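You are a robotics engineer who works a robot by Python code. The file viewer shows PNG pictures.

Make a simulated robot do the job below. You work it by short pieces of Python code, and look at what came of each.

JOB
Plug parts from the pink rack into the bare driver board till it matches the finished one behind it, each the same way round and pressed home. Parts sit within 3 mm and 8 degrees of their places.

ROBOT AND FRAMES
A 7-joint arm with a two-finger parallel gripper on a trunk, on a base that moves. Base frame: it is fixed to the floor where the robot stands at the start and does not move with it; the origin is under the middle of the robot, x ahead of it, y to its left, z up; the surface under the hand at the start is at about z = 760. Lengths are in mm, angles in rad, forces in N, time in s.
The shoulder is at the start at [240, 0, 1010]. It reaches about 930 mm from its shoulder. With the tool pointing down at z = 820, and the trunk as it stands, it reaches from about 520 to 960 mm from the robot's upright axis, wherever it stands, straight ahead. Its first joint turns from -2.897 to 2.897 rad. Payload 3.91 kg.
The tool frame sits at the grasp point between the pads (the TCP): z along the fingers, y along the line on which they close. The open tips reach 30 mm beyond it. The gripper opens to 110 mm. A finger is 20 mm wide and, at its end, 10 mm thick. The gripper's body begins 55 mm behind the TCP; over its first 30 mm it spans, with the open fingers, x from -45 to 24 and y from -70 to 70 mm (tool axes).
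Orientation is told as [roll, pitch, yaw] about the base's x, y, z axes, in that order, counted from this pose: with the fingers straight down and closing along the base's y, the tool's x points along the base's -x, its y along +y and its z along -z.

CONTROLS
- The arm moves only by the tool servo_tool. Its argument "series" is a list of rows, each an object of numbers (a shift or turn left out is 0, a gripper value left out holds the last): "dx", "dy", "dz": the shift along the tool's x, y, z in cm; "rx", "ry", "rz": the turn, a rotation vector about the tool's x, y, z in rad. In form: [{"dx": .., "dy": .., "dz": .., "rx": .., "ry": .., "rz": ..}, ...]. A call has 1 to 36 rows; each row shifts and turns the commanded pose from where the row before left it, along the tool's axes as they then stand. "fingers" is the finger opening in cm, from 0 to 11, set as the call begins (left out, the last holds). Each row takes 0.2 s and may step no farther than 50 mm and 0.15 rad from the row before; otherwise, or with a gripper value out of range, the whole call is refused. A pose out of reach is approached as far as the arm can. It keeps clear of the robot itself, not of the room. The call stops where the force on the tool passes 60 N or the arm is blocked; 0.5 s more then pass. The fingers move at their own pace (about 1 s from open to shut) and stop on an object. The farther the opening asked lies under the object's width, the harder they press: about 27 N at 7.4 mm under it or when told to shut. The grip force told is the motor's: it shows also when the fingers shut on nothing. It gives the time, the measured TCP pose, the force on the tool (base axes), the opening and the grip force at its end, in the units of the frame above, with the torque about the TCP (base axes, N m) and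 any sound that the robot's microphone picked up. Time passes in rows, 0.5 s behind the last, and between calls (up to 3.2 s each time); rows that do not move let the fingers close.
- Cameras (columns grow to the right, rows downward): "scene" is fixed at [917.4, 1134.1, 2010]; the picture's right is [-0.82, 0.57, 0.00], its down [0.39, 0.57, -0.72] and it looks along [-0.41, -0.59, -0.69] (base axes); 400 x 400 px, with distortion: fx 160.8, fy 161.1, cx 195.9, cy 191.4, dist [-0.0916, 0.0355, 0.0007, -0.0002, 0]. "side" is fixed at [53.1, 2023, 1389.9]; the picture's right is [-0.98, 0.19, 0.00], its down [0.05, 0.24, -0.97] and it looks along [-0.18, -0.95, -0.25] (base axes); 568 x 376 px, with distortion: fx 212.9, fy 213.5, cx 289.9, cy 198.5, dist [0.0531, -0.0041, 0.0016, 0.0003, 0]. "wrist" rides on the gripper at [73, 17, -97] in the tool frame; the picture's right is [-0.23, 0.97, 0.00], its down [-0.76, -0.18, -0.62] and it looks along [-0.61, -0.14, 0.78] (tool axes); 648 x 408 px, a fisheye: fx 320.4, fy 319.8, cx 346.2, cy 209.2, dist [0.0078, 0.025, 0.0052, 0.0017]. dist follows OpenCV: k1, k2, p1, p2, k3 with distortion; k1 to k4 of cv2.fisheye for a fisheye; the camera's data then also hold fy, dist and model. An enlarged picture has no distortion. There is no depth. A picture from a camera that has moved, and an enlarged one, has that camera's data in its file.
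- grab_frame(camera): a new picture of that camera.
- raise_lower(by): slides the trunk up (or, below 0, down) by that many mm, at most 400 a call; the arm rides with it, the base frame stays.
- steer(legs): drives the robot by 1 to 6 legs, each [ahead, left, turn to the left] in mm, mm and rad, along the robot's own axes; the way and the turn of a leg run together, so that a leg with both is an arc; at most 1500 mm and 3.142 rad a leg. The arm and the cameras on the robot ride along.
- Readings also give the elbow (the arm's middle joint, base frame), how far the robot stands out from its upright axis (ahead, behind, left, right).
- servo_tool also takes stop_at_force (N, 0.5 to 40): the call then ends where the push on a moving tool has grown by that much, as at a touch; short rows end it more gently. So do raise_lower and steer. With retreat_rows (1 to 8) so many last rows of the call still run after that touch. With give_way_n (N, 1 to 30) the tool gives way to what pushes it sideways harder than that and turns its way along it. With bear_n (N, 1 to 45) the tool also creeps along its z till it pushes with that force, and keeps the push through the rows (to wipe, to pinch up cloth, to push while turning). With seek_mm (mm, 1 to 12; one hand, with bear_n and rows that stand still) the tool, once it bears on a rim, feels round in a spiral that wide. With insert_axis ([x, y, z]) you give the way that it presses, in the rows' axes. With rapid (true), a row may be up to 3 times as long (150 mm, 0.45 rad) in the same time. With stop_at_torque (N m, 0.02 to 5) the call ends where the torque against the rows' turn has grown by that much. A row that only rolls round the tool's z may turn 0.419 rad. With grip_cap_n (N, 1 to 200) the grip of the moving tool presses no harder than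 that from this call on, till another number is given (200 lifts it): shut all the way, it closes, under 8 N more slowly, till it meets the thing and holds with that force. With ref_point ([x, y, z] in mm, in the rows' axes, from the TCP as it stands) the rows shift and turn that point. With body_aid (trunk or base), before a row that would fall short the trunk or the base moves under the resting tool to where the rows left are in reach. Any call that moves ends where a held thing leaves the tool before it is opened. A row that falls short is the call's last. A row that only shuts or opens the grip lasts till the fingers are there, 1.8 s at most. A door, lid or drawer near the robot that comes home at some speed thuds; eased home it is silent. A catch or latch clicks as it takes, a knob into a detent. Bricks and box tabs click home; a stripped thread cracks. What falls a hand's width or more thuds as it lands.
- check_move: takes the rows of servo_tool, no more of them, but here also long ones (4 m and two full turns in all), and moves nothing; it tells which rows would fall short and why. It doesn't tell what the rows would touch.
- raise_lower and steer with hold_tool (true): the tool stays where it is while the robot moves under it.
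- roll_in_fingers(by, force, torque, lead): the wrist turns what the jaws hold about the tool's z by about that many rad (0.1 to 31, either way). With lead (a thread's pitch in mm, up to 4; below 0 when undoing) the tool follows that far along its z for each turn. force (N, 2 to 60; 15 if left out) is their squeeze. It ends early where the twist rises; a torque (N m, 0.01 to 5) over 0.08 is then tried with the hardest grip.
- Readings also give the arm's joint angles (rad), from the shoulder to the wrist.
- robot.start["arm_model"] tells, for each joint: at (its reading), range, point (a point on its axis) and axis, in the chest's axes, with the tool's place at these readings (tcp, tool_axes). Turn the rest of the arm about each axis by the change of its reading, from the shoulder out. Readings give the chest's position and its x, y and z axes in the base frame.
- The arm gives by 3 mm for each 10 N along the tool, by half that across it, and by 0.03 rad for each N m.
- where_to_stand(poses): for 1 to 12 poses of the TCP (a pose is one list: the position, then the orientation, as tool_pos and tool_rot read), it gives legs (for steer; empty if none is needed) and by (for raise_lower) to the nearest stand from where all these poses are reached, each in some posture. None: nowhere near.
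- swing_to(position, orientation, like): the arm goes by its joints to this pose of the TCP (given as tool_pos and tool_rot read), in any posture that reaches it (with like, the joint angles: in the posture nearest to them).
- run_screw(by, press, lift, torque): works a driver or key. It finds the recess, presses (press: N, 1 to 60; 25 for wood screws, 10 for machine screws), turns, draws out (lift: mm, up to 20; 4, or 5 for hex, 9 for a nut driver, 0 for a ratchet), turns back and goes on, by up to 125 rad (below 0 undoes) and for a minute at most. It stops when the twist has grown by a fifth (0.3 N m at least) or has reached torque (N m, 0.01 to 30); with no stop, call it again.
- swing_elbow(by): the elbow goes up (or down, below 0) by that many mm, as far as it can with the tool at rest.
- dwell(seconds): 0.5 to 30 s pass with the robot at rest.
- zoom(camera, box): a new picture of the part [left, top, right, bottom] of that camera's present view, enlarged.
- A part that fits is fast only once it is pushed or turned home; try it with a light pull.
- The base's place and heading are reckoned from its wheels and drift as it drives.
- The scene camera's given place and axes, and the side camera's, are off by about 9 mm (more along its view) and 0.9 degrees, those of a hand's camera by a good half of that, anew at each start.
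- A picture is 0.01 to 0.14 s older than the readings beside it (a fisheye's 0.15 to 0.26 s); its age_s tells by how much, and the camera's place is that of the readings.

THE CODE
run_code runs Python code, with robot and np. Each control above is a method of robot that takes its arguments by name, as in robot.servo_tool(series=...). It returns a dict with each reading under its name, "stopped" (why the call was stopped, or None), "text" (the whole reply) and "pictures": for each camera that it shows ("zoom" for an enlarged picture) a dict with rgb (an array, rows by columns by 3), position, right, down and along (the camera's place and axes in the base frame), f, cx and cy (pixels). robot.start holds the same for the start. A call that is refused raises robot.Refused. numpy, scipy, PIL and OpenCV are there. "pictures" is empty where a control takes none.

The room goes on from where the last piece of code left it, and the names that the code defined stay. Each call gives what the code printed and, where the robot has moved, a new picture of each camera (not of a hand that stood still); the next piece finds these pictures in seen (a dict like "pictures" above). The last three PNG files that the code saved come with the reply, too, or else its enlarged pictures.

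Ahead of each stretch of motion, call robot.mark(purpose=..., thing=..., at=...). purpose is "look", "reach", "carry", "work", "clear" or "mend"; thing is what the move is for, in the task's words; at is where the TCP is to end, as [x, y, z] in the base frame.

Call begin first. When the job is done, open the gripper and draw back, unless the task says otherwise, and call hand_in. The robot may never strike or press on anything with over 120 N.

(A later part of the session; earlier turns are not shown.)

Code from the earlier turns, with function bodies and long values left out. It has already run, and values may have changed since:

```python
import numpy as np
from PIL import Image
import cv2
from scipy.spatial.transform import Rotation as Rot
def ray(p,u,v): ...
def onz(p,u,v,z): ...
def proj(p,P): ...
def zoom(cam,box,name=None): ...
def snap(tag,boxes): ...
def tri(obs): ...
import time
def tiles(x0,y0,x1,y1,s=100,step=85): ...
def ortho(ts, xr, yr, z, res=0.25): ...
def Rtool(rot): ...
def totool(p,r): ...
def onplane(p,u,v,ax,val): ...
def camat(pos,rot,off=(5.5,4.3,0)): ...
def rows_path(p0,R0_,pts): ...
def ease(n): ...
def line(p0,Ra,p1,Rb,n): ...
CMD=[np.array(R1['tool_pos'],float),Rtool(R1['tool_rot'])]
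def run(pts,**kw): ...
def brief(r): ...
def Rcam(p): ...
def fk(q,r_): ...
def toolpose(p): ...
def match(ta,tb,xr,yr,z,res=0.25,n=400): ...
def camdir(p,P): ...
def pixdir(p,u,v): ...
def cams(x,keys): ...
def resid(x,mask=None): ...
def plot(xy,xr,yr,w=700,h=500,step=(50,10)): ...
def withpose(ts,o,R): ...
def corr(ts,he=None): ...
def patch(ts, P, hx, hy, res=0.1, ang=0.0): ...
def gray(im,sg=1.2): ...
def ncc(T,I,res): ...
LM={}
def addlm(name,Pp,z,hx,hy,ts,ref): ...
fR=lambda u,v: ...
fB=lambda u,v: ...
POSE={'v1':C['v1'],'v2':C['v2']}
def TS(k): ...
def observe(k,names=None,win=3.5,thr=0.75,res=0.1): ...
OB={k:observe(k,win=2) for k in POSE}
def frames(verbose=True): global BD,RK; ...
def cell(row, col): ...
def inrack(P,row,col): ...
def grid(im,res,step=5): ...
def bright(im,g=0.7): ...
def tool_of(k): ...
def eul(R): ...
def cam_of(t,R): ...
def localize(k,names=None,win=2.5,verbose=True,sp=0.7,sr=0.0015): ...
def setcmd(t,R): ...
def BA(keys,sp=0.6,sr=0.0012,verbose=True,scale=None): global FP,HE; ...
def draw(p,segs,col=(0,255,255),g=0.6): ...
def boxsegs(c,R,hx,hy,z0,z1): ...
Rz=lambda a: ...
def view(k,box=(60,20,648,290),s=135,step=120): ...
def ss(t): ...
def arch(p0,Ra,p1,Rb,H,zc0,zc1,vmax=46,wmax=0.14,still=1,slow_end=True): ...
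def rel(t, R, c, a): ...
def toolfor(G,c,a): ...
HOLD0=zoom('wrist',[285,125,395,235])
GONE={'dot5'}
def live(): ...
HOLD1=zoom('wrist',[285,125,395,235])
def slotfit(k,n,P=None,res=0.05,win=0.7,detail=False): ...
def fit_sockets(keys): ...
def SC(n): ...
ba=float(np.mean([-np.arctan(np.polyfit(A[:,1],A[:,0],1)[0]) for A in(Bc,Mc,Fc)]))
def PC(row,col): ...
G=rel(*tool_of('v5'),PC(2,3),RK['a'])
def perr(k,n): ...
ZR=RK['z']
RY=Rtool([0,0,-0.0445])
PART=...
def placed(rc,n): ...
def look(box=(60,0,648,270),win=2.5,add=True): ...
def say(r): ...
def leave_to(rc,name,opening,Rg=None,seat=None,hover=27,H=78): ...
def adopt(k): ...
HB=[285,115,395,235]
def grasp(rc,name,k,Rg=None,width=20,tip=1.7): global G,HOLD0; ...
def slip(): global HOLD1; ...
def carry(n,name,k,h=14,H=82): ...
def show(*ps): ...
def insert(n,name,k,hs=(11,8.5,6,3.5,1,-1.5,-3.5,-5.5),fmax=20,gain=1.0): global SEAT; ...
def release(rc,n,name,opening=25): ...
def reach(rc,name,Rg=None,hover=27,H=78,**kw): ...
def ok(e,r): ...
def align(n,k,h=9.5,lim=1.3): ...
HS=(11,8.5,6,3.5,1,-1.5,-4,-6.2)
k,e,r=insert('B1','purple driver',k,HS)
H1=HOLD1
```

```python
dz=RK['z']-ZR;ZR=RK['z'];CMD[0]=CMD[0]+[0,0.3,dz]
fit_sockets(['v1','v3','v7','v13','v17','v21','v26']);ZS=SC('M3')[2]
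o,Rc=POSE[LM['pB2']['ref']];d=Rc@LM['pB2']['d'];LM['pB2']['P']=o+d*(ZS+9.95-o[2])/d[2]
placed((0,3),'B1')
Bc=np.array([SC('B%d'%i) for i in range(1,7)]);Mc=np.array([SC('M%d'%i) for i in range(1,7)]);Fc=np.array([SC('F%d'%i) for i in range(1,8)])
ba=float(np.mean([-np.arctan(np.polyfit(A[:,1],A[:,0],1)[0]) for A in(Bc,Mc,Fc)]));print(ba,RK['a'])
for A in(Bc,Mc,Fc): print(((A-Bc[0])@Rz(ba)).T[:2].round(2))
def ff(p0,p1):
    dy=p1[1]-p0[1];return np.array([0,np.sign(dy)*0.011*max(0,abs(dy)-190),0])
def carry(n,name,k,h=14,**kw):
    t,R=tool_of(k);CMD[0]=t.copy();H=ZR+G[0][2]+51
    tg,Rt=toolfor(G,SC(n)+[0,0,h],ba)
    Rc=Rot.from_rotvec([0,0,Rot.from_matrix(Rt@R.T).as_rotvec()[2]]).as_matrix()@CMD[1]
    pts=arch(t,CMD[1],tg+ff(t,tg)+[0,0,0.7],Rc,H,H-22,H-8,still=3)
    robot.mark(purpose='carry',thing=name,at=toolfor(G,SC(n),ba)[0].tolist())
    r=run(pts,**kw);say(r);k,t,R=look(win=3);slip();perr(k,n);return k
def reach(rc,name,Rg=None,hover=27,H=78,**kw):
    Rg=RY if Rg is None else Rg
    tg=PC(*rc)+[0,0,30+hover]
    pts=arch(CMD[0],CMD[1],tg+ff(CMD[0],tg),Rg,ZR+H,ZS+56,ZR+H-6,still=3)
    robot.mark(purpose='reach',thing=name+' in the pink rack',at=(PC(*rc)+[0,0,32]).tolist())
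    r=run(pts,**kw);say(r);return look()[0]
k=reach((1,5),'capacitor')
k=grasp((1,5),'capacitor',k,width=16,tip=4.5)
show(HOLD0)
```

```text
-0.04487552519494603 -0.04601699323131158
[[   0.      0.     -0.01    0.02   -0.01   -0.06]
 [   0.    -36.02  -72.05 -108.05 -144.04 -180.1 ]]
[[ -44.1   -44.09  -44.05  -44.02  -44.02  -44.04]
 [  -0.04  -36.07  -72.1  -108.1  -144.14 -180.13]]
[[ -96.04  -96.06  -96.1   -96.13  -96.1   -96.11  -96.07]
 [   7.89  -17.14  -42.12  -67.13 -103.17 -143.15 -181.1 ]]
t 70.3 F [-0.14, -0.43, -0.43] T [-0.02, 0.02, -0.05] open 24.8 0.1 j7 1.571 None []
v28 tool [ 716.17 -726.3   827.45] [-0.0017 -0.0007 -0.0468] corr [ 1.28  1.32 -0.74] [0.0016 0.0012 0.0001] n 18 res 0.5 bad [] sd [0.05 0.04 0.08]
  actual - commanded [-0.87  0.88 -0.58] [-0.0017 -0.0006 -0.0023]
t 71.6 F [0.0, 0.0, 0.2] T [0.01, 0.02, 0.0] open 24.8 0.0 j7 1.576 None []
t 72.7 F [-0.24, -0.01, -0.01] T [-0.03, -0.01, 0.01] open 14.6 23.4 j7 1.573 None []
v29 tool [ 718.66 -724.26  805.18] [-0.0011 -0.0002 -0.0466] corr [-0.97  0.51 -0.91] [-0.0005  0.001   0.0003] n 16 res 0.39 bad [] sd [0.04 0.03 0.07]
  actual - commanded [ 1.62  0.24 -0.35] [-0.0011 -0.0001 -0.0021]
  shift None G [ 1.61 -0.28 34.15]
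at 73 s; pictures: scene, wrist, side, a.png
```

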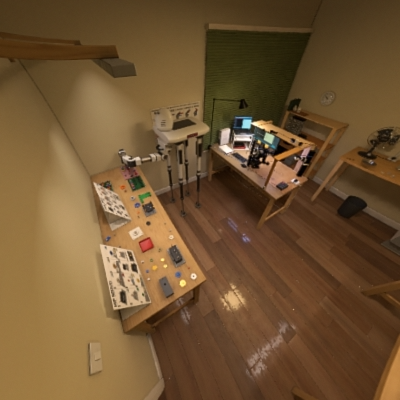

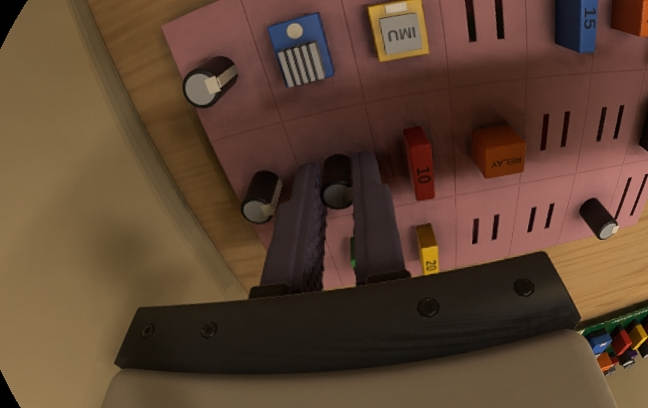

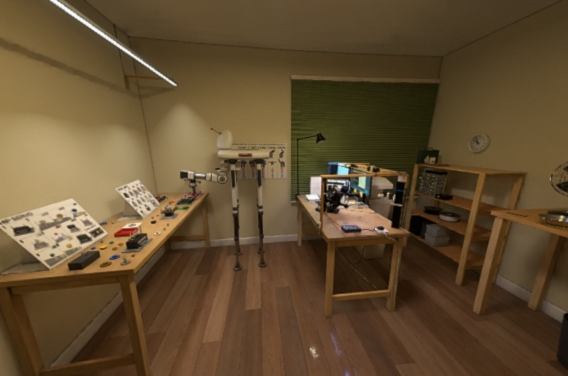

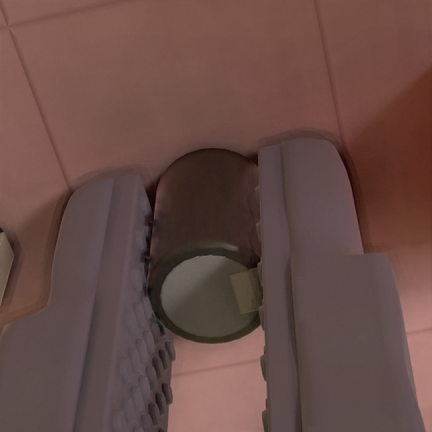

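```python
def circ(c,R,r,z,n=48):
    a=np.linspace(0,2*np.pi,n+1);P=[np.array(c)+R@np.array([r*np.cos(x),r*np.sin(x),z]) for x in a];return list(zip(P[:-1],P[1:]))
def overlay(k,kind,p=None,box=(305,140,375,215)):
    t,R=tool_of(k);c=t+R@G[0];Rp=R@G[1];z=withpose([p or zoom('wrist',box)],*POSE[k])[0]
    if kind=='cap': sg=circ(c,Rp,7.8,0.3)[::2]+circ(c,Rp,6.2,23.1)[::2]+circ(c,Rp,7.8,22.5)[::2]
    else: sg=boxsegs(c,Rp,kind[0]/2,kind[1]/2,0.3,kind[2])
    return draw(z,sg,g=0.5)
Image.fromarray(overlay(k,'cap')).save('a.png')
ims=[grid(bright(patch(TS(kk),PC(1,5)+[0,0,23.1],11,11,0.05,RK['a']),0.5),0.05,2) for kk in('v1','v28',k)]
Image.fromarray(np.hstack(ims)).save('b.png')
```

```text
at 73 s; pictures: a.png, b.png
```

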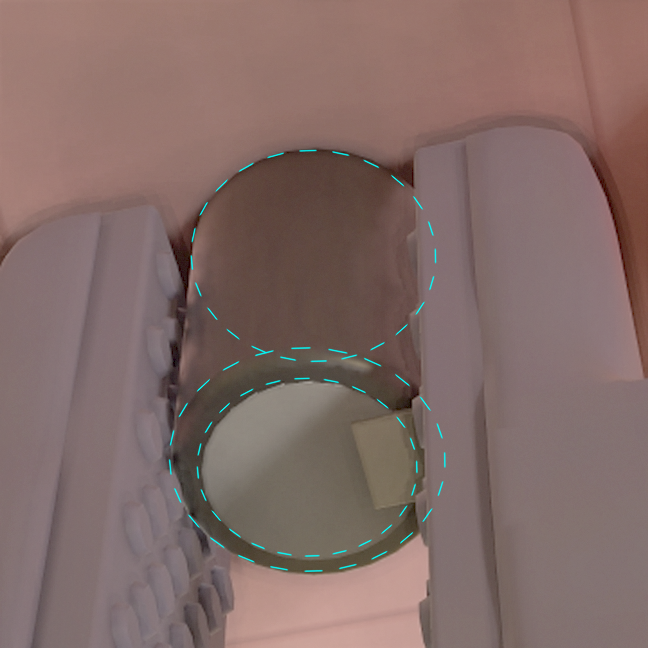

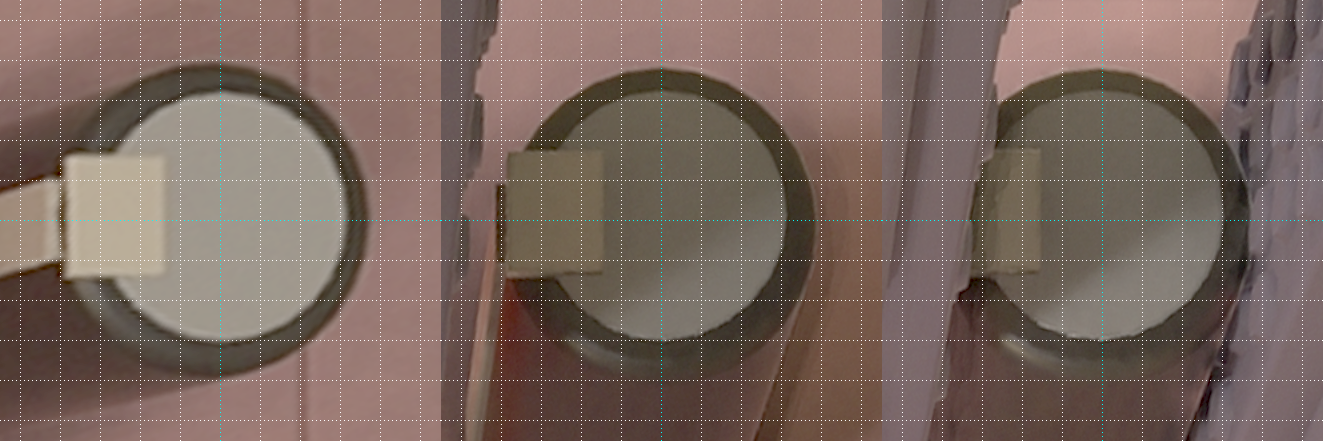

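```python
G[0][1]=-0.08
k=carry('M1','capacitor',k)
Image.fromarray(overlay(k,'cap',box=(295,115,395,215))).save('a.png')
```

```text
t 76.8 F [0.1, 0.3, 0.43] T [0.01, -0.01, 0.0] open 14.6 23.0 j7 2.36 None []
v30 tool [ 730.16 -285.34  831.43] [-0.0014 -0.0007 -0.0454] corr [0.18 1.06 0.99] [ 0.0002 -0.0005 -0.0007] n 17 res 0.45 bad [] sd [0.07 0.06 0.13]
  actual - commanded [-1.25  0.62  1.18] [-0.0015 -0.0006 -0.0021]
  slip in hand [-0.02  0.02] 0.78
part - socket [-1.38  3.25 15.88] [-0.0003 -0.0005  0.0001]
at 77 s; pictures: scene, wrist, side, a.png
```

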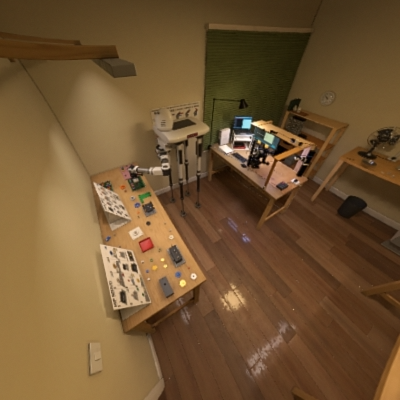

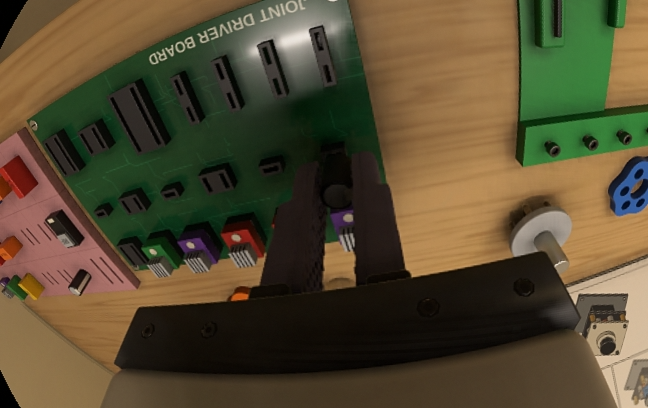

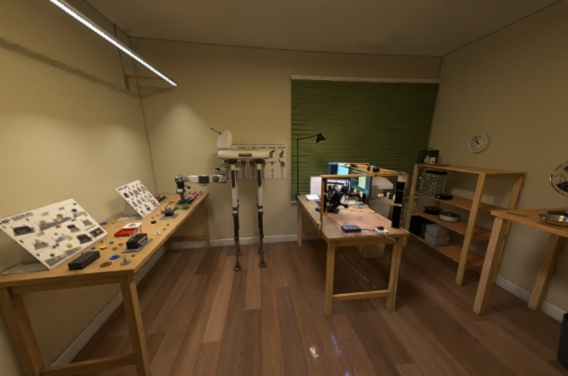

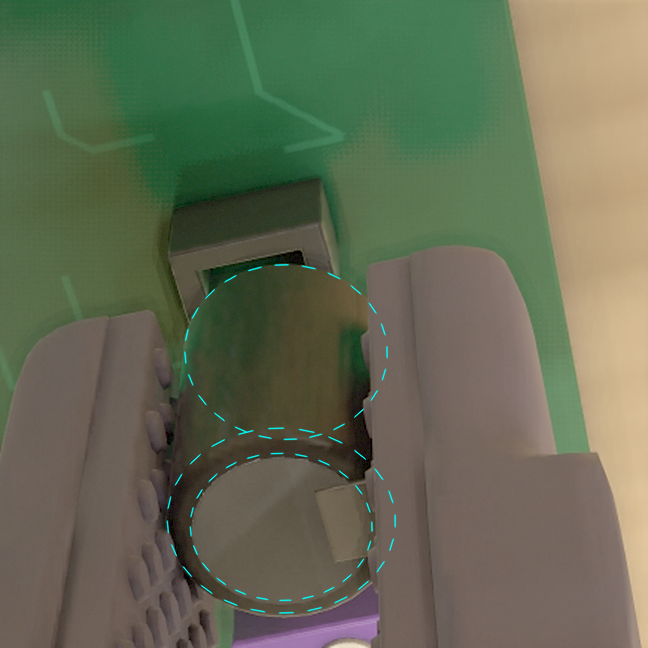

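```python
def ff(p0,p1): return np.zeros(3)
k=align('M1',k,lim=2.0)
k,e,r=insert('M1','capacitor',k,HS);H1=HOLD1
if ok(e,r):
    release((1,5),'M1','capacitor')
    k=reach((0,1),'capacitor')
    k=grasp((0,1),'capacitor',k,width=16,tip=4.5)
    Image.fromarray(overlay(k,'cap')).save('b.png')
show(H1,HOLD0)
```

```text
part - socket [-1.38  3.25 15.88] [-0.0003 -0.0005  0.0001]
t 77.7 F [-0.04, -0.05, -0.01] T [0.03, -0.01, 0.02] open 14.6 23.6 j7 2.349 None []
v31 tool [ 731.45 -288.72  825.36] [-0.0014 -0.0008 -0.045 ] corr [ 0.57  1.17 -0.04] [-0.0018  0.0006  0.0008] n 16 res 0.4 bad [] sd [0.06 0.06 0.13]
  actual - commanded [ 0.06 -0.07  0.3 ] [-0.0014 -0.0007 -0.0016]
part - socket [ 0.06 -0.07  9.8 ] [-0.0003 -0.0006  0.0005]
t 79.7 F [-3.36, 1.44, 17.28] T [0.02, 0.1, 0.02] open 14.6 23.7 j7 2.344 None ['heard: snap']
v32 tool [ 731.16 -289.05  815.5 ] [ 0.0011  0.0003 -0.0451] corr [0.09 0.23 0.76] [-0.0002 -0.0003  0.0018] n 14 res 0.31 bad [] sd [0.07 0.07 0.12]
  actual - commanded [-0.23 -0.39  6.14] [ 0.0011  0.0003 -0.0017]
part - socket [-0.26 -0.3  -0.05] [0.0022 0.0005 0.0004]
  slip in hand [0.01 0.02] 0.8
t 80.6 F [-0.1, 0.5, 0.3] T [-0.02, 0.01, -0.02] open 24.6 0.0 j7 2.342 None []
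t 83.9 F [-0.27, 0.02, -0.01] T [0.0, -0.01, 0.02] open 24.6 0.0 j7 1.85 None []
v33 tool [ 784.77 -575.93  826.33] [ 0.0015  0.0009 -0.0458] corr [-0.04  0.09  0.38] [-0.0004  0.0007  0.0012] n 22 res 0.41 bad [] sd [0.04 0.04 0.04]
  actual - commanded [ 0.68 -0.45 -1.7 ] [ 0.0015  0.0008 -0.0013]
t 85.0 F [0.1, -0.2, -0.6] T [-0.04, 0.01, -0.01] open 24.6 0.0 j7 1.845 None []
t 86.2 F [-0.16, -0.13, -0.25] T [0.02, 0.04, -0.02] open 14.6 25.4 j7 1.847 None []
v34 tool [ 784.97 -575.88  805.77] [ 0.0016  0.0006 -0.0459] corr [-0.18  0.79  1.1 ] [-0.0005  0.0007  0.0006] n 18 res 0.46 bad [] sd [0.03 0.04 0.05]
  actual - commanded [ 0.88 -0.39  0.24] [ 0.0016  0.0005 -0.0014]
  shift None G [ 0.88  0.3  34.74]
at 86 s; pictures: scene, wrist, side, b.png, a.png
```

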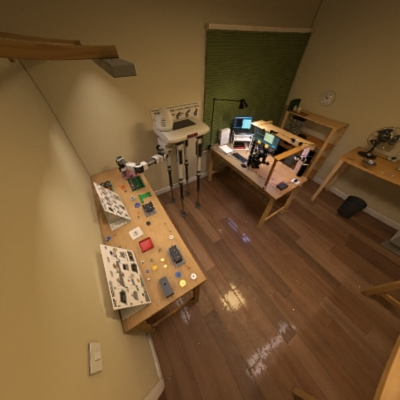

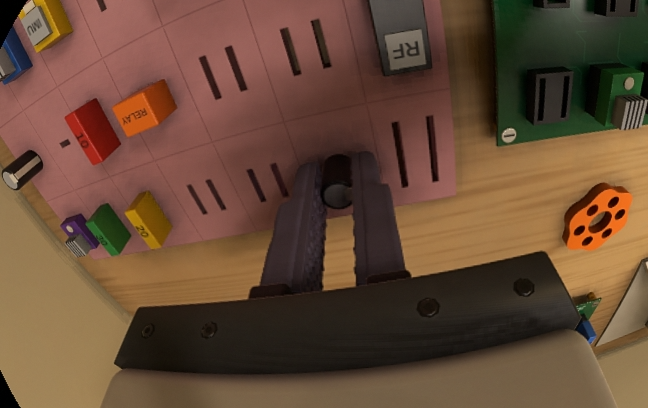

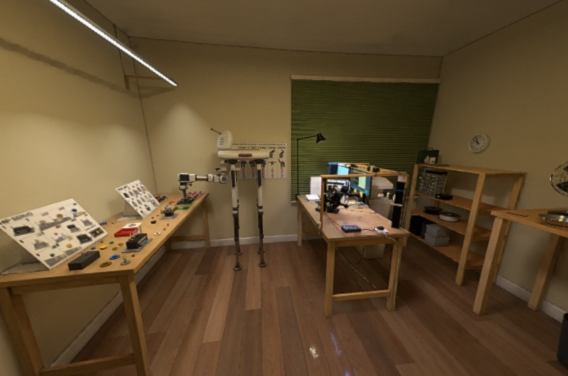

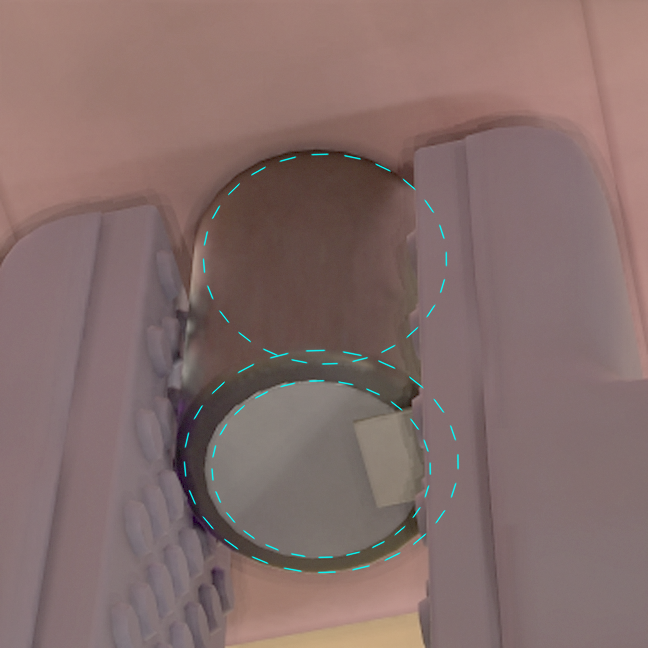

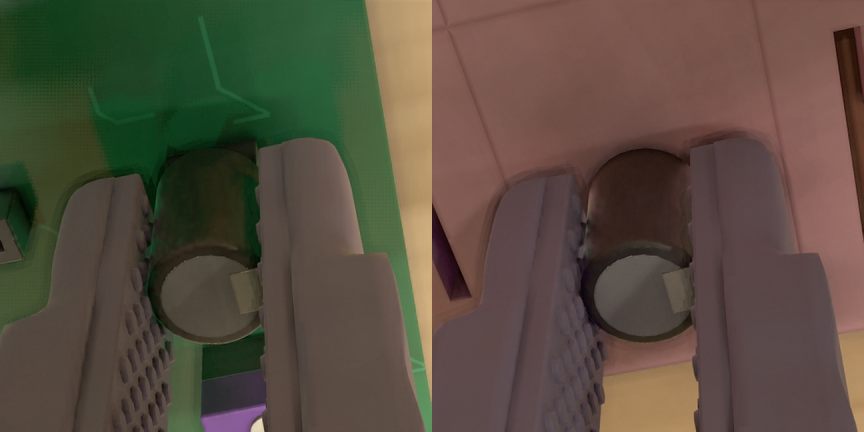

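```python
G[0][1]=-0.1;G[0][0]+=0.15
k=carry('M2','capacitor',k)
k=align('M2',k,lim=2.0)
k,e,r=insert('M2','capacitor',k,HS);H1=HOLD1
if ok(e,r):
    release((0,1),'M2','capacitor')
    k=reach((1,3),'relay')
    k=grasp((1,3),'relay',k,width=20,tip=4.5)
    Image.fromarray(overlay(k,(16,20,20.2),box=(295,135,385,225))).save('b.png')
show(H1,HOLD0)
```

```text
t 89.3 F [0.42, -0.21, -0.3] T [0.0, -0.04, 0.01] open 14.6 25.2 j7 2.244 None []
v35 tool [ 729.4  -325.17  831.45] [ 0.0019  0.0002 -0.0452] corr [ 0.56 -0.78  0.59] [ 0.0012 -0.0001 -0.0004] n 18 res 0.45 bad [] sd [0.05 0.04 0.08]
  actual - commanded [ 0.15 -0.45  0.57] [ 0.0019  0.0002 -0.0019]
  slip in hand [-0.01  0.09] 0.88
part - socket [ 0.19 -0.43 15.27] [ 0.0003 -0.0003 -0.0005]
part - socket [ 0.19 -0.43 15.27] [ 0.0003 -0.0003 -0.0005]
part - socket [ 0.19 -0.43 15.27] [ 0.0003 -0.0003 -0.0005]
t 91.5 F [2.04, -0.73, 17.47] T [-0.05, -0.04, 0.04] open 14.6 25.6 j7 2.241 None ['heard: snap']
v36 tool [ 728.86 -324.81  816.13] [ 0.0011 -0.0072 -0.0454] corr [-0.31  0.42  0.41] [0.0002 0.0014 0.0013] n 17 res 0.43 bad [] sd [0.05 0.04 0.07]
  actual - commanded [-0.37 -0.08  6.14] [ 0.0008 -0.0073 -0.0021]
part - socket [-0.05 -0.13 -0.06] [-0.0005 -0.0078 -0.0007]
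  slip in hand [-0.    0.09] 0.9
t 92.4 F [-0.3, 0.3, 0.2] T [0.02, 0.0, -0.01] open 24.5 0.0 j7 2.244 None []
t 95.9 F [-0.48, -0.07, -0.16] T [-0.03, 0.01, 0.01] open 24.5 0.2 j7 1.613 None []
v37 tool [ 719.6  -647.99  828.65] [-0.0017  0.0003 -0.0463] corr [ 0.76 -0.57  0.39] [0.0006 0.0006 0.0005] n 20 res 0.47 bad [] sd [0.04 0.04 0.04]
  actual - commanded [-0.93  0.62  0.62] [-0.0017  0.0004 -0.0018]
t 97.0 F [0.6, -0.4, 0.4] T [0.0, 0.02, -0.02] open 24.5 0.0 j7 1.607 None []
t 98.1 F [0.13, 1.28, 0.19] T [0.03, -0.05, -0.01] open 19.0 26.6 j7 1.606 None []
v38 tool [ 719.76 -649.17  805.46] [ 0.0004  0.0005 -0.0461] corr [-0.52  0.93 -0.1 ] [-0.0008  0.0016 -0.0017] n 17 res 0.47 bad [] sd [0.03 0.04 0.04]
  actual - commanded [-0.77 -0.56 -0.07] [ 0.0005  0.0005 -0.0016]
  shift [ 0.06 -0.78  0.  ] G [-0.87 -0.2  34.43]
at 98 s; pictures: scene, wrist, side, b.png, a.png
```

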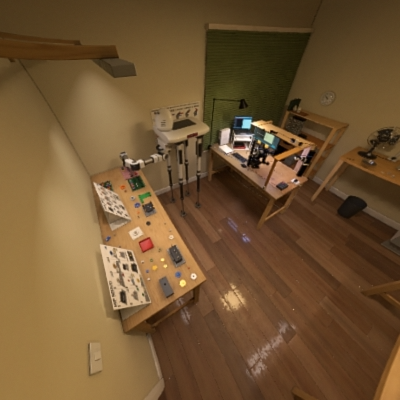

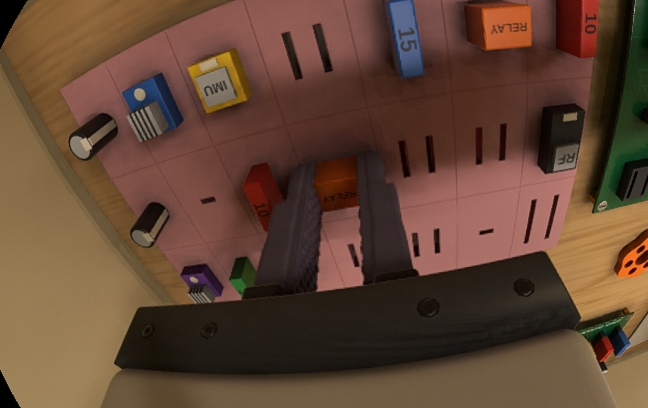

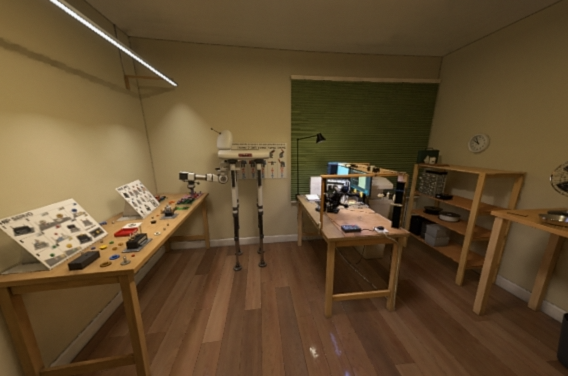

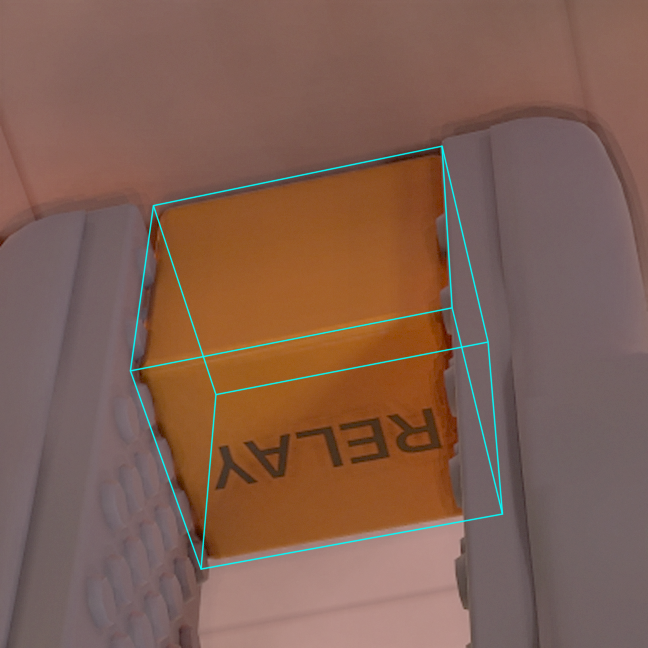

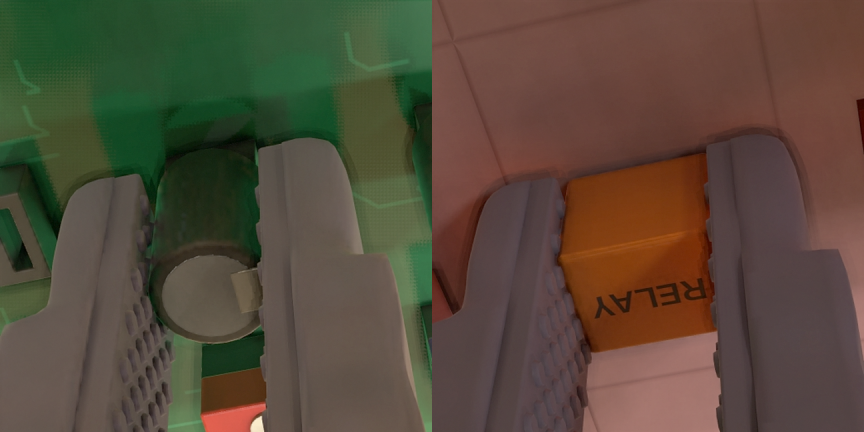

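```python
k=carry('M3','relay',k)
k=align('M3',k,lim=2.0)
k,e,r=insert('M3','relay',k,HS);H1=HOLD1
if ok(e,r):
    release((1,3),'M3','relay')
    k=reach((2,1),'relay')
    k=grasp((2,1),'relay',k,width=20,tip=4.5)
    if k: k=carry('M5','relay',k)
show(H1,HOLD0,HOLD1)
```

```text
t 101.4 F [-0.07, -0.17, -0.19] T [0.0, 0.01, 0.0] open 18.7 26.7 j7 2.149 None []
v39 tool [ 726.78 -359.85  829.55] [-0.002   0.0002 -0.0458] corr [1.45 0.19 1.09] [-0.0009 -0.0006  0.0015] n 19 res 0.48 bad [] sd [0.05 0.03 0.06]
  actual - commanded [ 1.    0.64 -0.99] [-0.002   0.0002 -0.0024]
  seen on board: pM1 off [-0.01 -0.26] 0.96
  slip in hand [0.08 0.03] 0.76
part - socket [ 0.98  0.58 13.71] [-0.0024 -0.0003 -0.0008]
part - socket [ 0.98  0.58 13.71] [-0.0024 -0.0003 -0.0008]
part - socket [ 0.98  0.58 13.71] [-0.0024 -0.0003 -0.0008]
t 103.6 F [1.03, 3.07, 15.58] T [0.08, -0.05, 0.01] open 18.7 26.8 j7 2.14 None ['heard: snap']
v40 tool [ 725.7  -360.72  815.79] [-0.0008 -0.0041 -0.0453] corr [0.04 0.85 0.53] [ 0.0006 -0.0008  0.0003] n 18 res 0.47 bad [] sd [0.04 0.03 0.06]
  actual - commanded [-0.07 -0.33  6.15] [-0.001  -0.004  -0.0019]
part - socket [ 0.12 -0.28 -0.04] [-0.0012 -0.0046 -0.0003]
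  slip in hand [ 0.02 -0.02] 0.77
t 104.5 F [0.0, 0.0, 0.0] T [0.0, 0.01, 0.02] open 24.7 0.0 j7 2.135 None []
t 107.4 F [0.24, 0.12, 0.3] T [0.01, -0.01, 0.01] open 24.7 0.1 j7 1.543 None []
v41 tool [ 663.44 -570.1   827.7 ] [ 0.0003 -0.0044 -0.0462] corr [ 1.07  0.78 -0.53] [0.0005 0.0013 0.0011] n 19 res 0.63 bad ['B6'] sd [0.04 0.05 0.04]
  actual - commanded [-0.53 -0.14 -0.33] [ 0.0001 -0.0044 -0.0017]
t 108.6 F [-0.3, 0.3, 0.5] T [-0.01, -0.03, 0.0] open 24.7 0.1 j7 1.536 None []
t 109.8 F [0.1, -0.07, 0.02] T [0.04, -0.01, 0.0] open 19.1 25.2 j7 1.536 None []
v42 tool [ 664.05 -570.57  805.94] [-0.0003 -0.0043 -0.0461] corr [ 0.26 -0.04  1.29] [ 0.0005  0.0003 -0.0001] n 15 res 0.66 bad [] sd [0.04 0.06 0.04]
  actual - commanded [ 0.07 -0.61  0.41] [-0.0005 -0.0043 -0.0016]
  shift [ 0.1  -0.89  0.  ] G [ 0.11 -0.26 34.91]
t 112.3 F [0.06, -0.16, -0.54] T [-0.02, 0.0, 0.0] open 19.1 24.7 j7 1.957 None []
v43 tool [ 723.48 -433.02  831.93] [-0.     -0.0043 -0.0458] corr [-0.16  0.46 -0.45] [-0.0002  0.0009  0.0007] n 24 res 0.48 bad [] sd [0.04 0.04 0.04]
  actual - commanded [ 0.09 -0.62  0.89] [-0.0002 -0.0043 -0.0024]
  seen on board: pM3 off [ 0.1  -0.09] 0.99
  slip in hand [0.03 0.  ] 0.86
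part - socket [ 0.12 -0.6  15.59] [ 0.0003  0.     -0.0009]
at 112 s; pictures: scene, wrist, side, a.png
```

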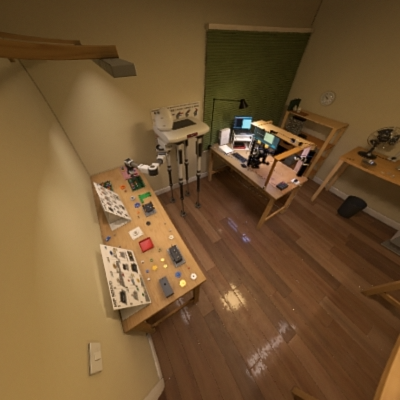

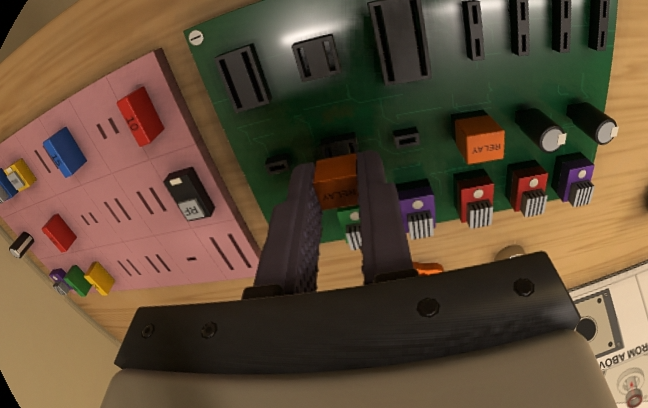

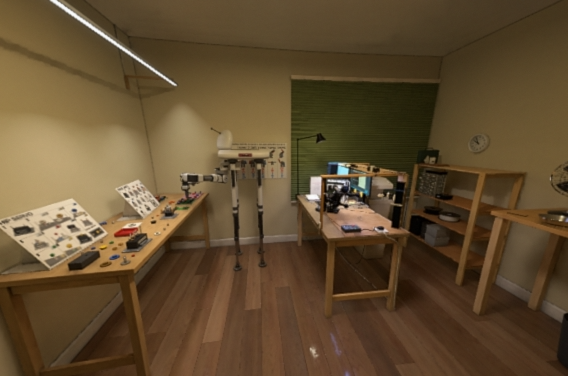

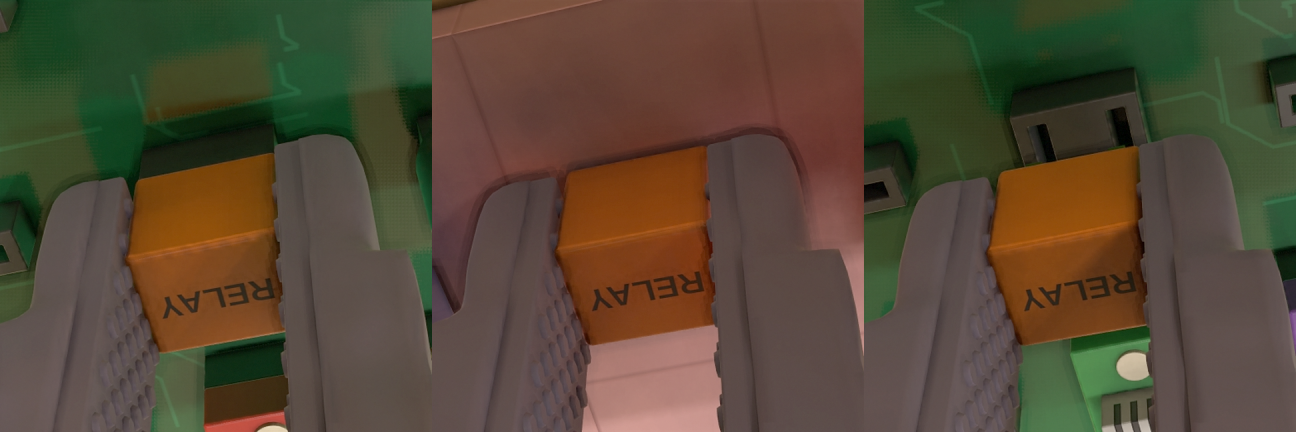

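```python
P_=PC(2,0)+[0,0,19.38];LM['t10b']=dict(P=P_,h=(5,3.3),ref='v3',d=camdir(TS('v3')[0],P_));PART[(2,0)]='t10b';OB['v3']['t10b']=(LM['t10b']['d'],1.0)
k,e,r=insert('M5','relay',k,HS);H1=HOLD1
if ok(e,r):
    release((2,1),'M5','relay')
    k=reach((1,0),'RF module')
    k=grasp((1,0),'RF module',k,width=20,tip=2.5)
    Image.fromarray(overlay(k,(34,20,11),box=(285,115,395,225))).save('b.png')
    if k: k=carry('F7','RF module',k)
show(H1,HOLD0,HOLD1)
```

```text
part - socket [ 0.12 -0.6  15.59] [ 0.0003  0.     -0.0009]
t 114.5 F [0.52, -2.11, 16.82] T [-0.06, 0.08, 0.04] open 19.1 25.1 j7 1.955 None ['heard: snap']
v44 tool [ 722.82 -432.35  816.07] [-0.0063 -0.0085 -0.046 ] corr [-0.31  0.45  0.57] [-0.0018 -0.     -0.0002] n 23 res 0.57 bad [] sd [0.03 0.03 0.03]
  actual - commanded [-0.57  0.06  5.93] [-0.0067 -0.0082 -0.0027]
part - socket [-0.39 -0.23 -0.26] [-0.006  -0.0042 -0.0011]
  slip in hand [-0.06 -0.12] 0.9
t 115.4 F [-0.8, 0.1, 1.1] T [0.03, 0.01, 0.01] open 24.9 0.1 j7 1.957 None []
t 117.5 F [-0.42, -0.27, -0.19] T [0.01, -0.01, -0.03] open 24.9 0.0 j7 1.759 None []
v45 tool [ 725.69 -534.91  828.42] [-0.0012 -0.0011 -0.0463] corr [ 0.94  0.42 -0.  ] [-0.0004 -0.001  -0.0003] n 24 res 0.35 bad [] sd [0.03 0.04 0.03]
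  actual - commanded [-0.09 -0.13  0.39] [-0.0013 -0.0011 -0.0018]
t 118.6 F [0.0, 0.3, 0.4] T [0.01, -0.01, 0.03] open 24.9 0.2 j7 1.752 None []
t 119.8 F [0.15, 0.05, 0.1] T [0.0, 0.0, -0.01] open 19.0 24.5 j7 1.752 None []
v46 tool [ 725.76 -534.72  801.82] [-0.0012 -0.0013 -0.0463] corr [ 0.08  1.09 -0.6 ] [-0.0004  0.0002 -0.0005] n 15 res 0.39 bad [] sd [0.03 0.04 0.03]
  actual - commanded [-0.02  0.06 -1.71] [-0.0013 -0.0013 -0.0018]
  shift [-0.12 -0.1   0.  ] G [ 0.13 -0.13 30.79]
t 122.1 F [0.1, -0.44, -0.23] T [-0.03, 0.03, -0.04] open 19.0 24.4 j7 1.766 None []
v47 tool [ 669.98 -466.01  827.65] [-0.0018 -0.0006 -0.0462] corr [0.25 1.06 0.52] [-0.0003 -0.0004  0.0009] n 22 res 0.44 bad [] sd [0.04 0.04 0.04]
  actual - commanded [0.12 1.08 0.73] [-0.0018 -0.0005 -0.0028]
  slip in hand [0.03 0.01] 0.99
part - socket [ 0.04  1.06 15.43] [-0.0006  0.0008 -0.0011]
at 122 s; pictures: scene, wrist, side, b.png, a.png
```

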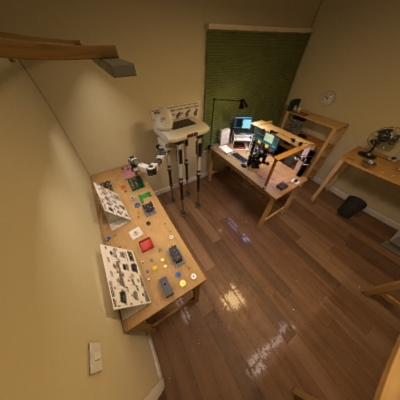

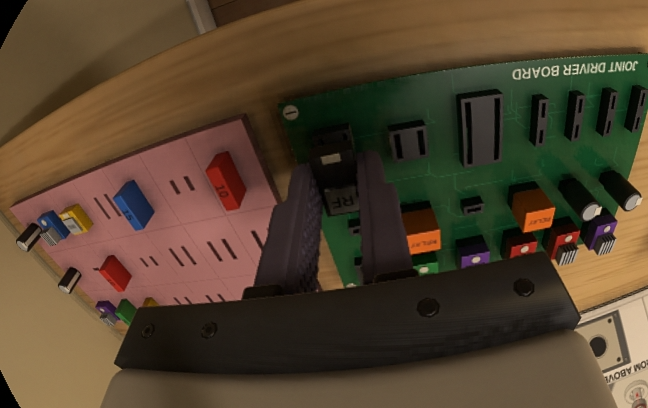

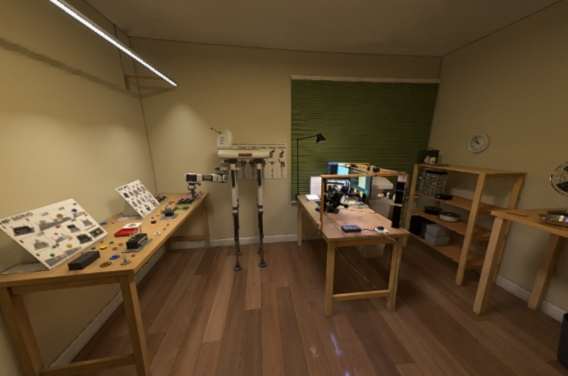

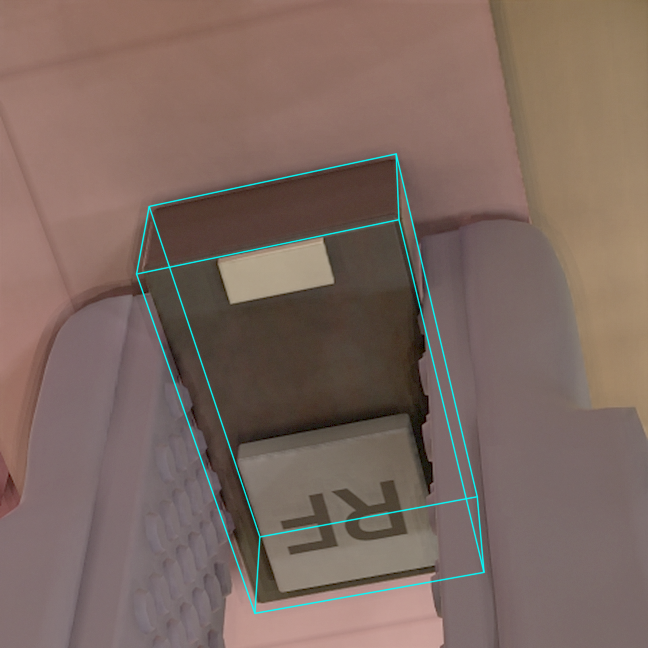

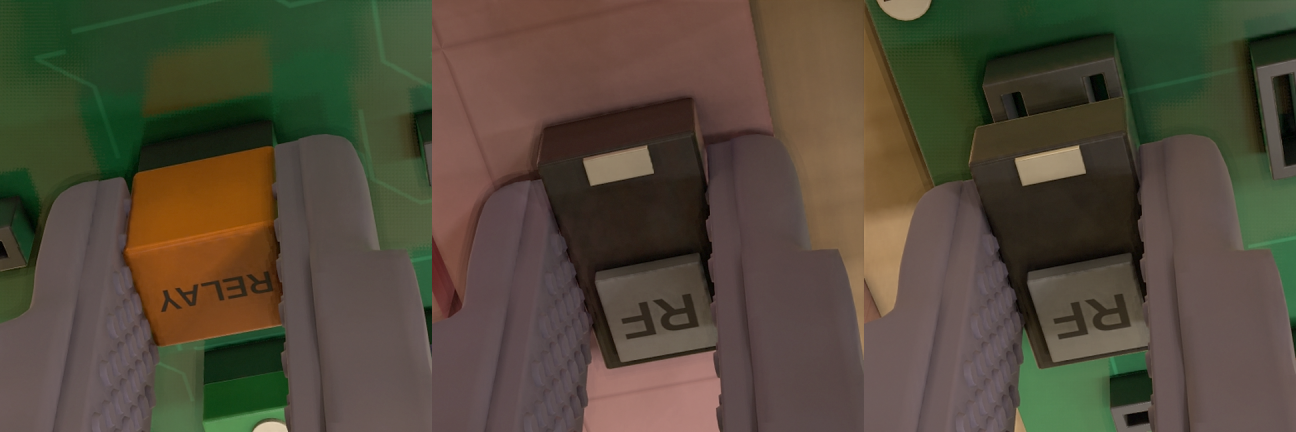

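```python
k,e,r=insert('F7','RF module',k,HS);H1=HOLD1
if ok(e,r):
    release((1,0),'F7','RF module')
    k=reach((2,4),'IMU module')
    k=grasp((2,4),'IMU module',k,width=20,tip=2.8)
    Image.fromarray(overlay(k,(22,20,11),box=(285,115,395,225))).save('b.png')
    if k: k=carry('F6','IMU module',k)
show(H1,HOLD0,HOLD1)
```

```text
part - socket [ 0.04  1.06 15.43] [-0.0006  0.0008 -0.0011]
t 124.3 F [-2.19, 2.74, 18.43] T [0.07, 0.11, 0.0] open 19.0 24.6 j7 1.759 None ['heard: snap']
v48 tool [ 670.05 -467.16  812.22] [ 0.0002 -0.0006 -0.0462] corr [0.54 0.43 0.68] [-0.0009  0.0003  0.0006] n 14 res 0.45 bad [] sd [0.04 0.04 0.04]
  actual - commanded [ 0.17 -0.08  6.2 ] [ 0.0002 -0.0006 -0.0028]
part - socket [ 0.17  0.   -0.  ] [ 0.0014  0.0008 -0.0011]
  slip in hand [ 0.03 -0.01] 0.99
t 125.2 F [0.3, 0.5, -0.1] T [0.01, 0.02, -0.01] open 25.2 0.0 j7 1.758 None []
t 128.1 F [0.17, 0.02, -0.04] T [0.03, 0.0, -0.01] open 25.2 0.1 j7 1.419 None []
v49 tool [ 657.86 -683.06  827.48] [ 0.0007 -0.0008 -0.0467] corr [ 0.49 -0.43 -0.61] [-0.0006  0.0007  0.0008] n 13 res 0.43 bad [] sd [0.06 0.06 0.07]
  actual - commanded [-0.88  0.73 -0.55] [ 0.0006 -0.0008 -0.0022]
t 129.2 F [-0.1, 0.0, 0.6] T [-0.01, 0.01, 0.01] open 25.2 0.1 j7 1.417 None []
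t 130.4 F [-0.07, 0.59, -0.04] T [0.06, 0.01, 0.0] open 19.1 24.7 j7 1.417 None []
v50 tool [ 659.4  -684.42  804.89] [ 0.002  -0.0005 -0.0465] corr [0.56 0.78 0.34] [ 0.0006  0.0004 -0.0005] n 7 res 0.27 bad [] sd [0.06 0.08 0.08]
  actual - commanded [ 0.67 -0.63  1.06] [ 0.002  -0.0006 -0.002 ]
  shift [-0.03 -0.65  0.  ] G [ 0.72 -0.12 33.86]
t 133.5 F [-0.17, -0.25, -0.1] T [0.01, 0.02, -0.01] open 19.1 24.5 j7 1.864 None []
v51 tool [ 673.12 -430.94  829.51] [ 0.0006 -0.0012 -0.0468] corr [-0.17 -0.3   0.76] [-0.0025  0.0016  0.0005] n 18 res 0.49 bad [] sd [0.05 0.04 0.04]
  actual - commanded [ 1.   -1.62 -0.48] [ 0.0006 -0.0013 -0.0035]
  slip in hand [0.04 0.03] 0.88
part - socket [ 1.1  -1.63 14.22] [-0.0014 -0.0007 -0.0015]
at 134 s; pictures: scene, wrist, side, b.png, a.png
```

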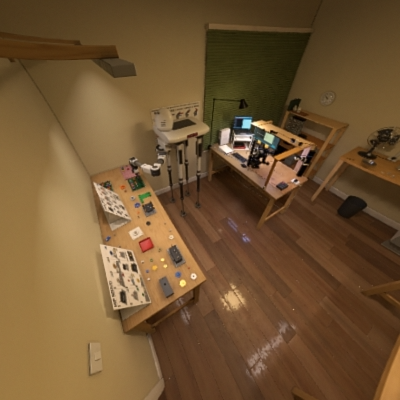

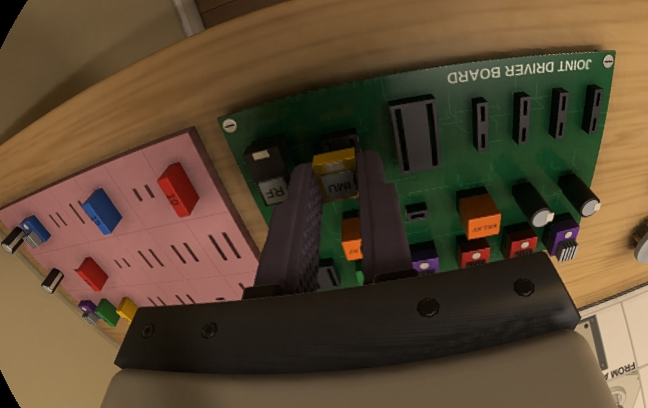

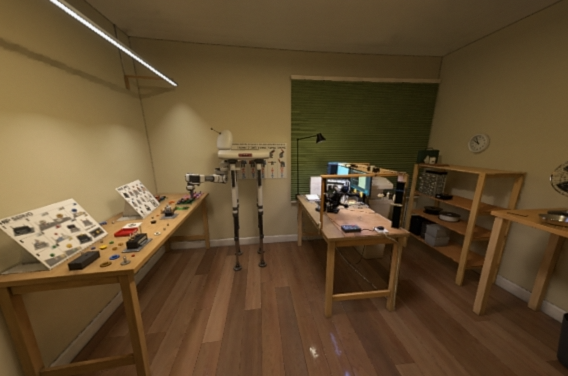

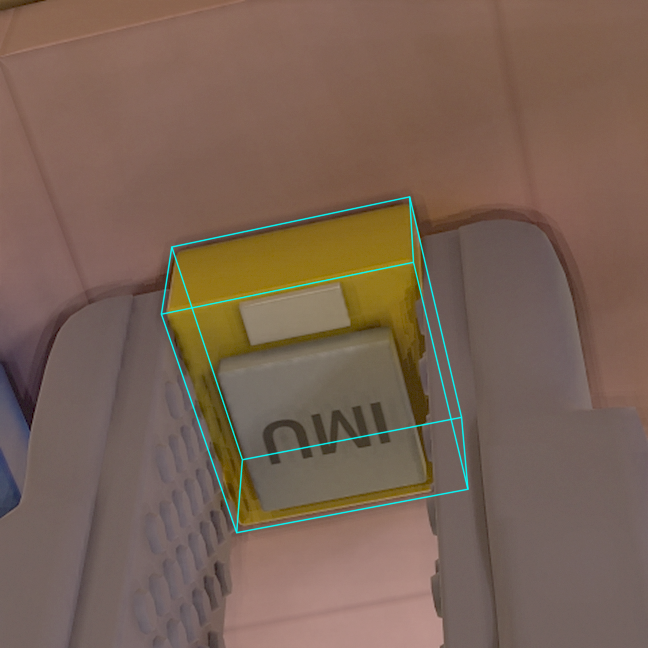

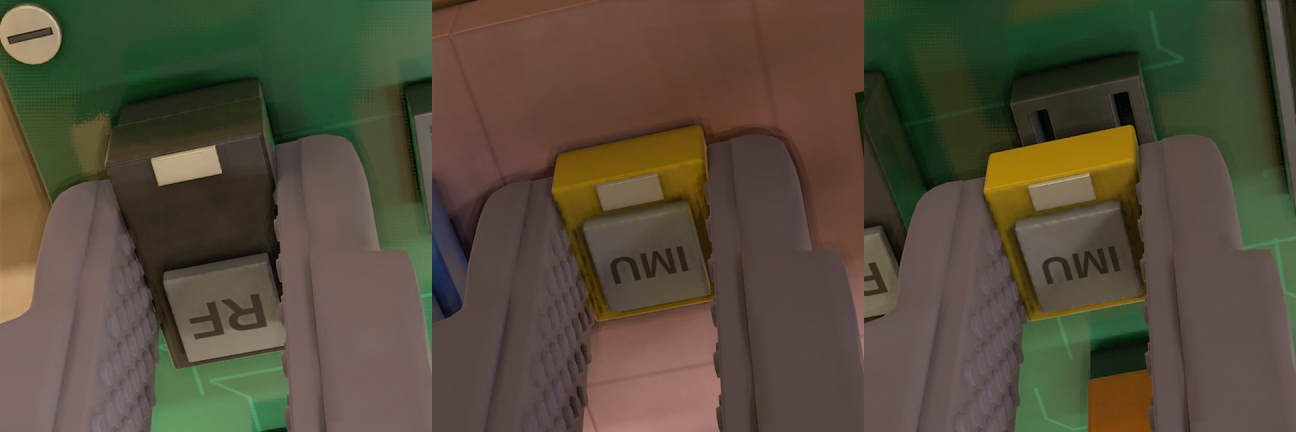

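```python
k=align('F6',k,lim=2.0)
k,e,r=insert('F6','IMU module',k,HS);H1=HOLD1
def addref(n,P,h,ref):
    P=np.array(P,float);LM[n]=dict(P=P,h=h,ref=ref,d=camdir(TS(ref)[0],P));OB[ref][n]=(LM[n]['d'],1.0)
for rc,h,ref in [((2,3),(12,10),'v29'),((1,1),(12,10),'v34'),((1,2),(12,10),'v34'),((0,2),(12,10),'v34'),((0,3),(12,10),'v34'),((1,5),(4,7),'v37'),((0,1),(4,7),'v45'),((1,3),(8,10),'v45'),((2,1),(8,10),'v49')]:
    addref('e%d%d'%rc,PC(*rc),h,ref)
ims=[cv2.resize(bright(patch(TS(LM[n]['ref']),LM[n]['P'],13,11,0.15)),(140,170)) for n in LM if n[0]=='e']
Image.fromarray(np.hstack(ims)).save('b.png')
Image.fromarray(bright(patch(TS('v51'),SC('F2')+[-22,-10,-9],14,62,0.1))).save('c.png')
def grasp(rc,name,k,Rg=None,width=20,tip=1.7,pre=None,box=(60,0,648,270)):
    global G,HOLD0
    Rg=RY if Rg is None else Rg
    t,R=tool_of(k);CMD[0]=t.copy();tg=PC(*rc)+[0,0,30+tip];d=tg-t
    pts=[(t+d*np.array([a,a,b]),Rg) for a,b in((0.7,0.2),(1,0.6),(1,0.9),(1,1))]
    robot.mark(purpose='reach',thing=name+' in the pink rack',at=tg.tolist())
    r=run(pts,**({} if pre is None else dict(fingers=pre/10)));say(r)
    if r['stopped'] or np.linalg.norm(r['wrist_force'])>4: print('CONTACT');return None
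    r=run([pts[-1]]*3,fingers=max(0,width-10)/10);say(r)
    GONE.add(PART[rc])
    k,t,R=look(box)
    ob=observe(k,[PART[rc]],win=1.5,thr=0.8);sh=np.zeros(3)
    if ob:
        o,Rc=POSE[k];dd=Rc@ob[PART[rc]][0];P=LM[PART[rc]]['P'];sh=o+dd*(P[2]-o[2])/dd[2]-P
    G=rel(t,R,PC(*rc)+sh,RK['a']);print('  shift',sh.round(2) if ob else None,'G',G[0].round(2))
    if not ob: G[0][1]=-0.12
    HOLD0=zoom('wrist',HB);return k
if ok(e,r):
    release((2,4),'F6','IMU module')
    k=reach((2,0),'10 A fuse')
    k=grasp((2,0),'10 A fuse',k,width=9,tip=6,pre=14)
    Image.fromarray(np.hstack([bright(H1['rgb']),overlay(k,(28,9,19.2),box=(285,125,395,235))])).save('a.png')
```

```text
part - socket [ 1.1  -1.63 14.22] [-0.0014 -0.0007 -0.0015]
part - socket [ 1.1  -1.63 14.22] [-0.0014 -0.0007 -0.0015]
t 135.7 F [0.31, -2.48, 18.28] T [-0.05, 0.01, -0.05] open 19.1 24.6 j7 1.866 None ['heard: snap']
v52 tool [ 671.7  -428.94  815.27] [-0.0048 -0.0051 -0.0469] corr [ 0.43  0.21 -0.74] [-0.0001  0.0006 -0.0005] n 12 res 0.5 bad [] sd [0.05 0.05 0.04]
  actual - commanded [-0.4   0.33  6.18] [-0.0051 -0.0049 -0.0035]
part - socket [-0.25  0.08 -0.02] [-0.0069 -0.0046 -0.0015]
  slip in hand [0.06 0.01] 0.94
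t 136.6 F [0.1, -0.8, -0.1] T [0.02, 0.02, -0.03] open 25.2 0.0 j7 1.869 None []
t 138.7 F [0.01, -0.38, -0.35] T [-0.03, -0.01, 0.0] open 25.2 0.1 j7 1.618 None []
v53 tool [ 665.7  -531.74  826.55] [ 0.0005  0.0024 -0.0472] corr [0.15 0.7  0.39] [-0.0002  0.0006 -0.    ] n 19 res 0.44 bad [] sd [0.04 0.05 0.04]
  actual - commanded [-0.02  0.27 -1.48] [ 0.0006  0.0024 -0.0027]
  seen on board: pF7 off [0.3 0. ] 1.0
t 139.8 F [0.1, 0.9, 1.2] T [0.01, -0.02, 0.03] open 13.8 0.2 j7 1.611 None []
t 141.0 F [-0.24, -0.3, -0.03] T [-0.01, -0.02, 0.0] open 8.1 27.3 j7 1.611 None []
v54 tool [ 664.87 -531.18  809.13] [-0.0005  0.0025 -0.0473] corr [ 0.38  0.33 -0.05] [-0.0005  0.0009 -0.0015] n 14 res 0.39 bad [] sd [0.04 0.05 0.04]
  actual - commanded [-0.85  0.83  2.1 ] [-0.0003  0.0025 -0.0028]
  shift None G [-0.98 -0.77 38.1 ]
at 141 s; pictures: scene, wrist, side, b.png, c.png, a.png
```

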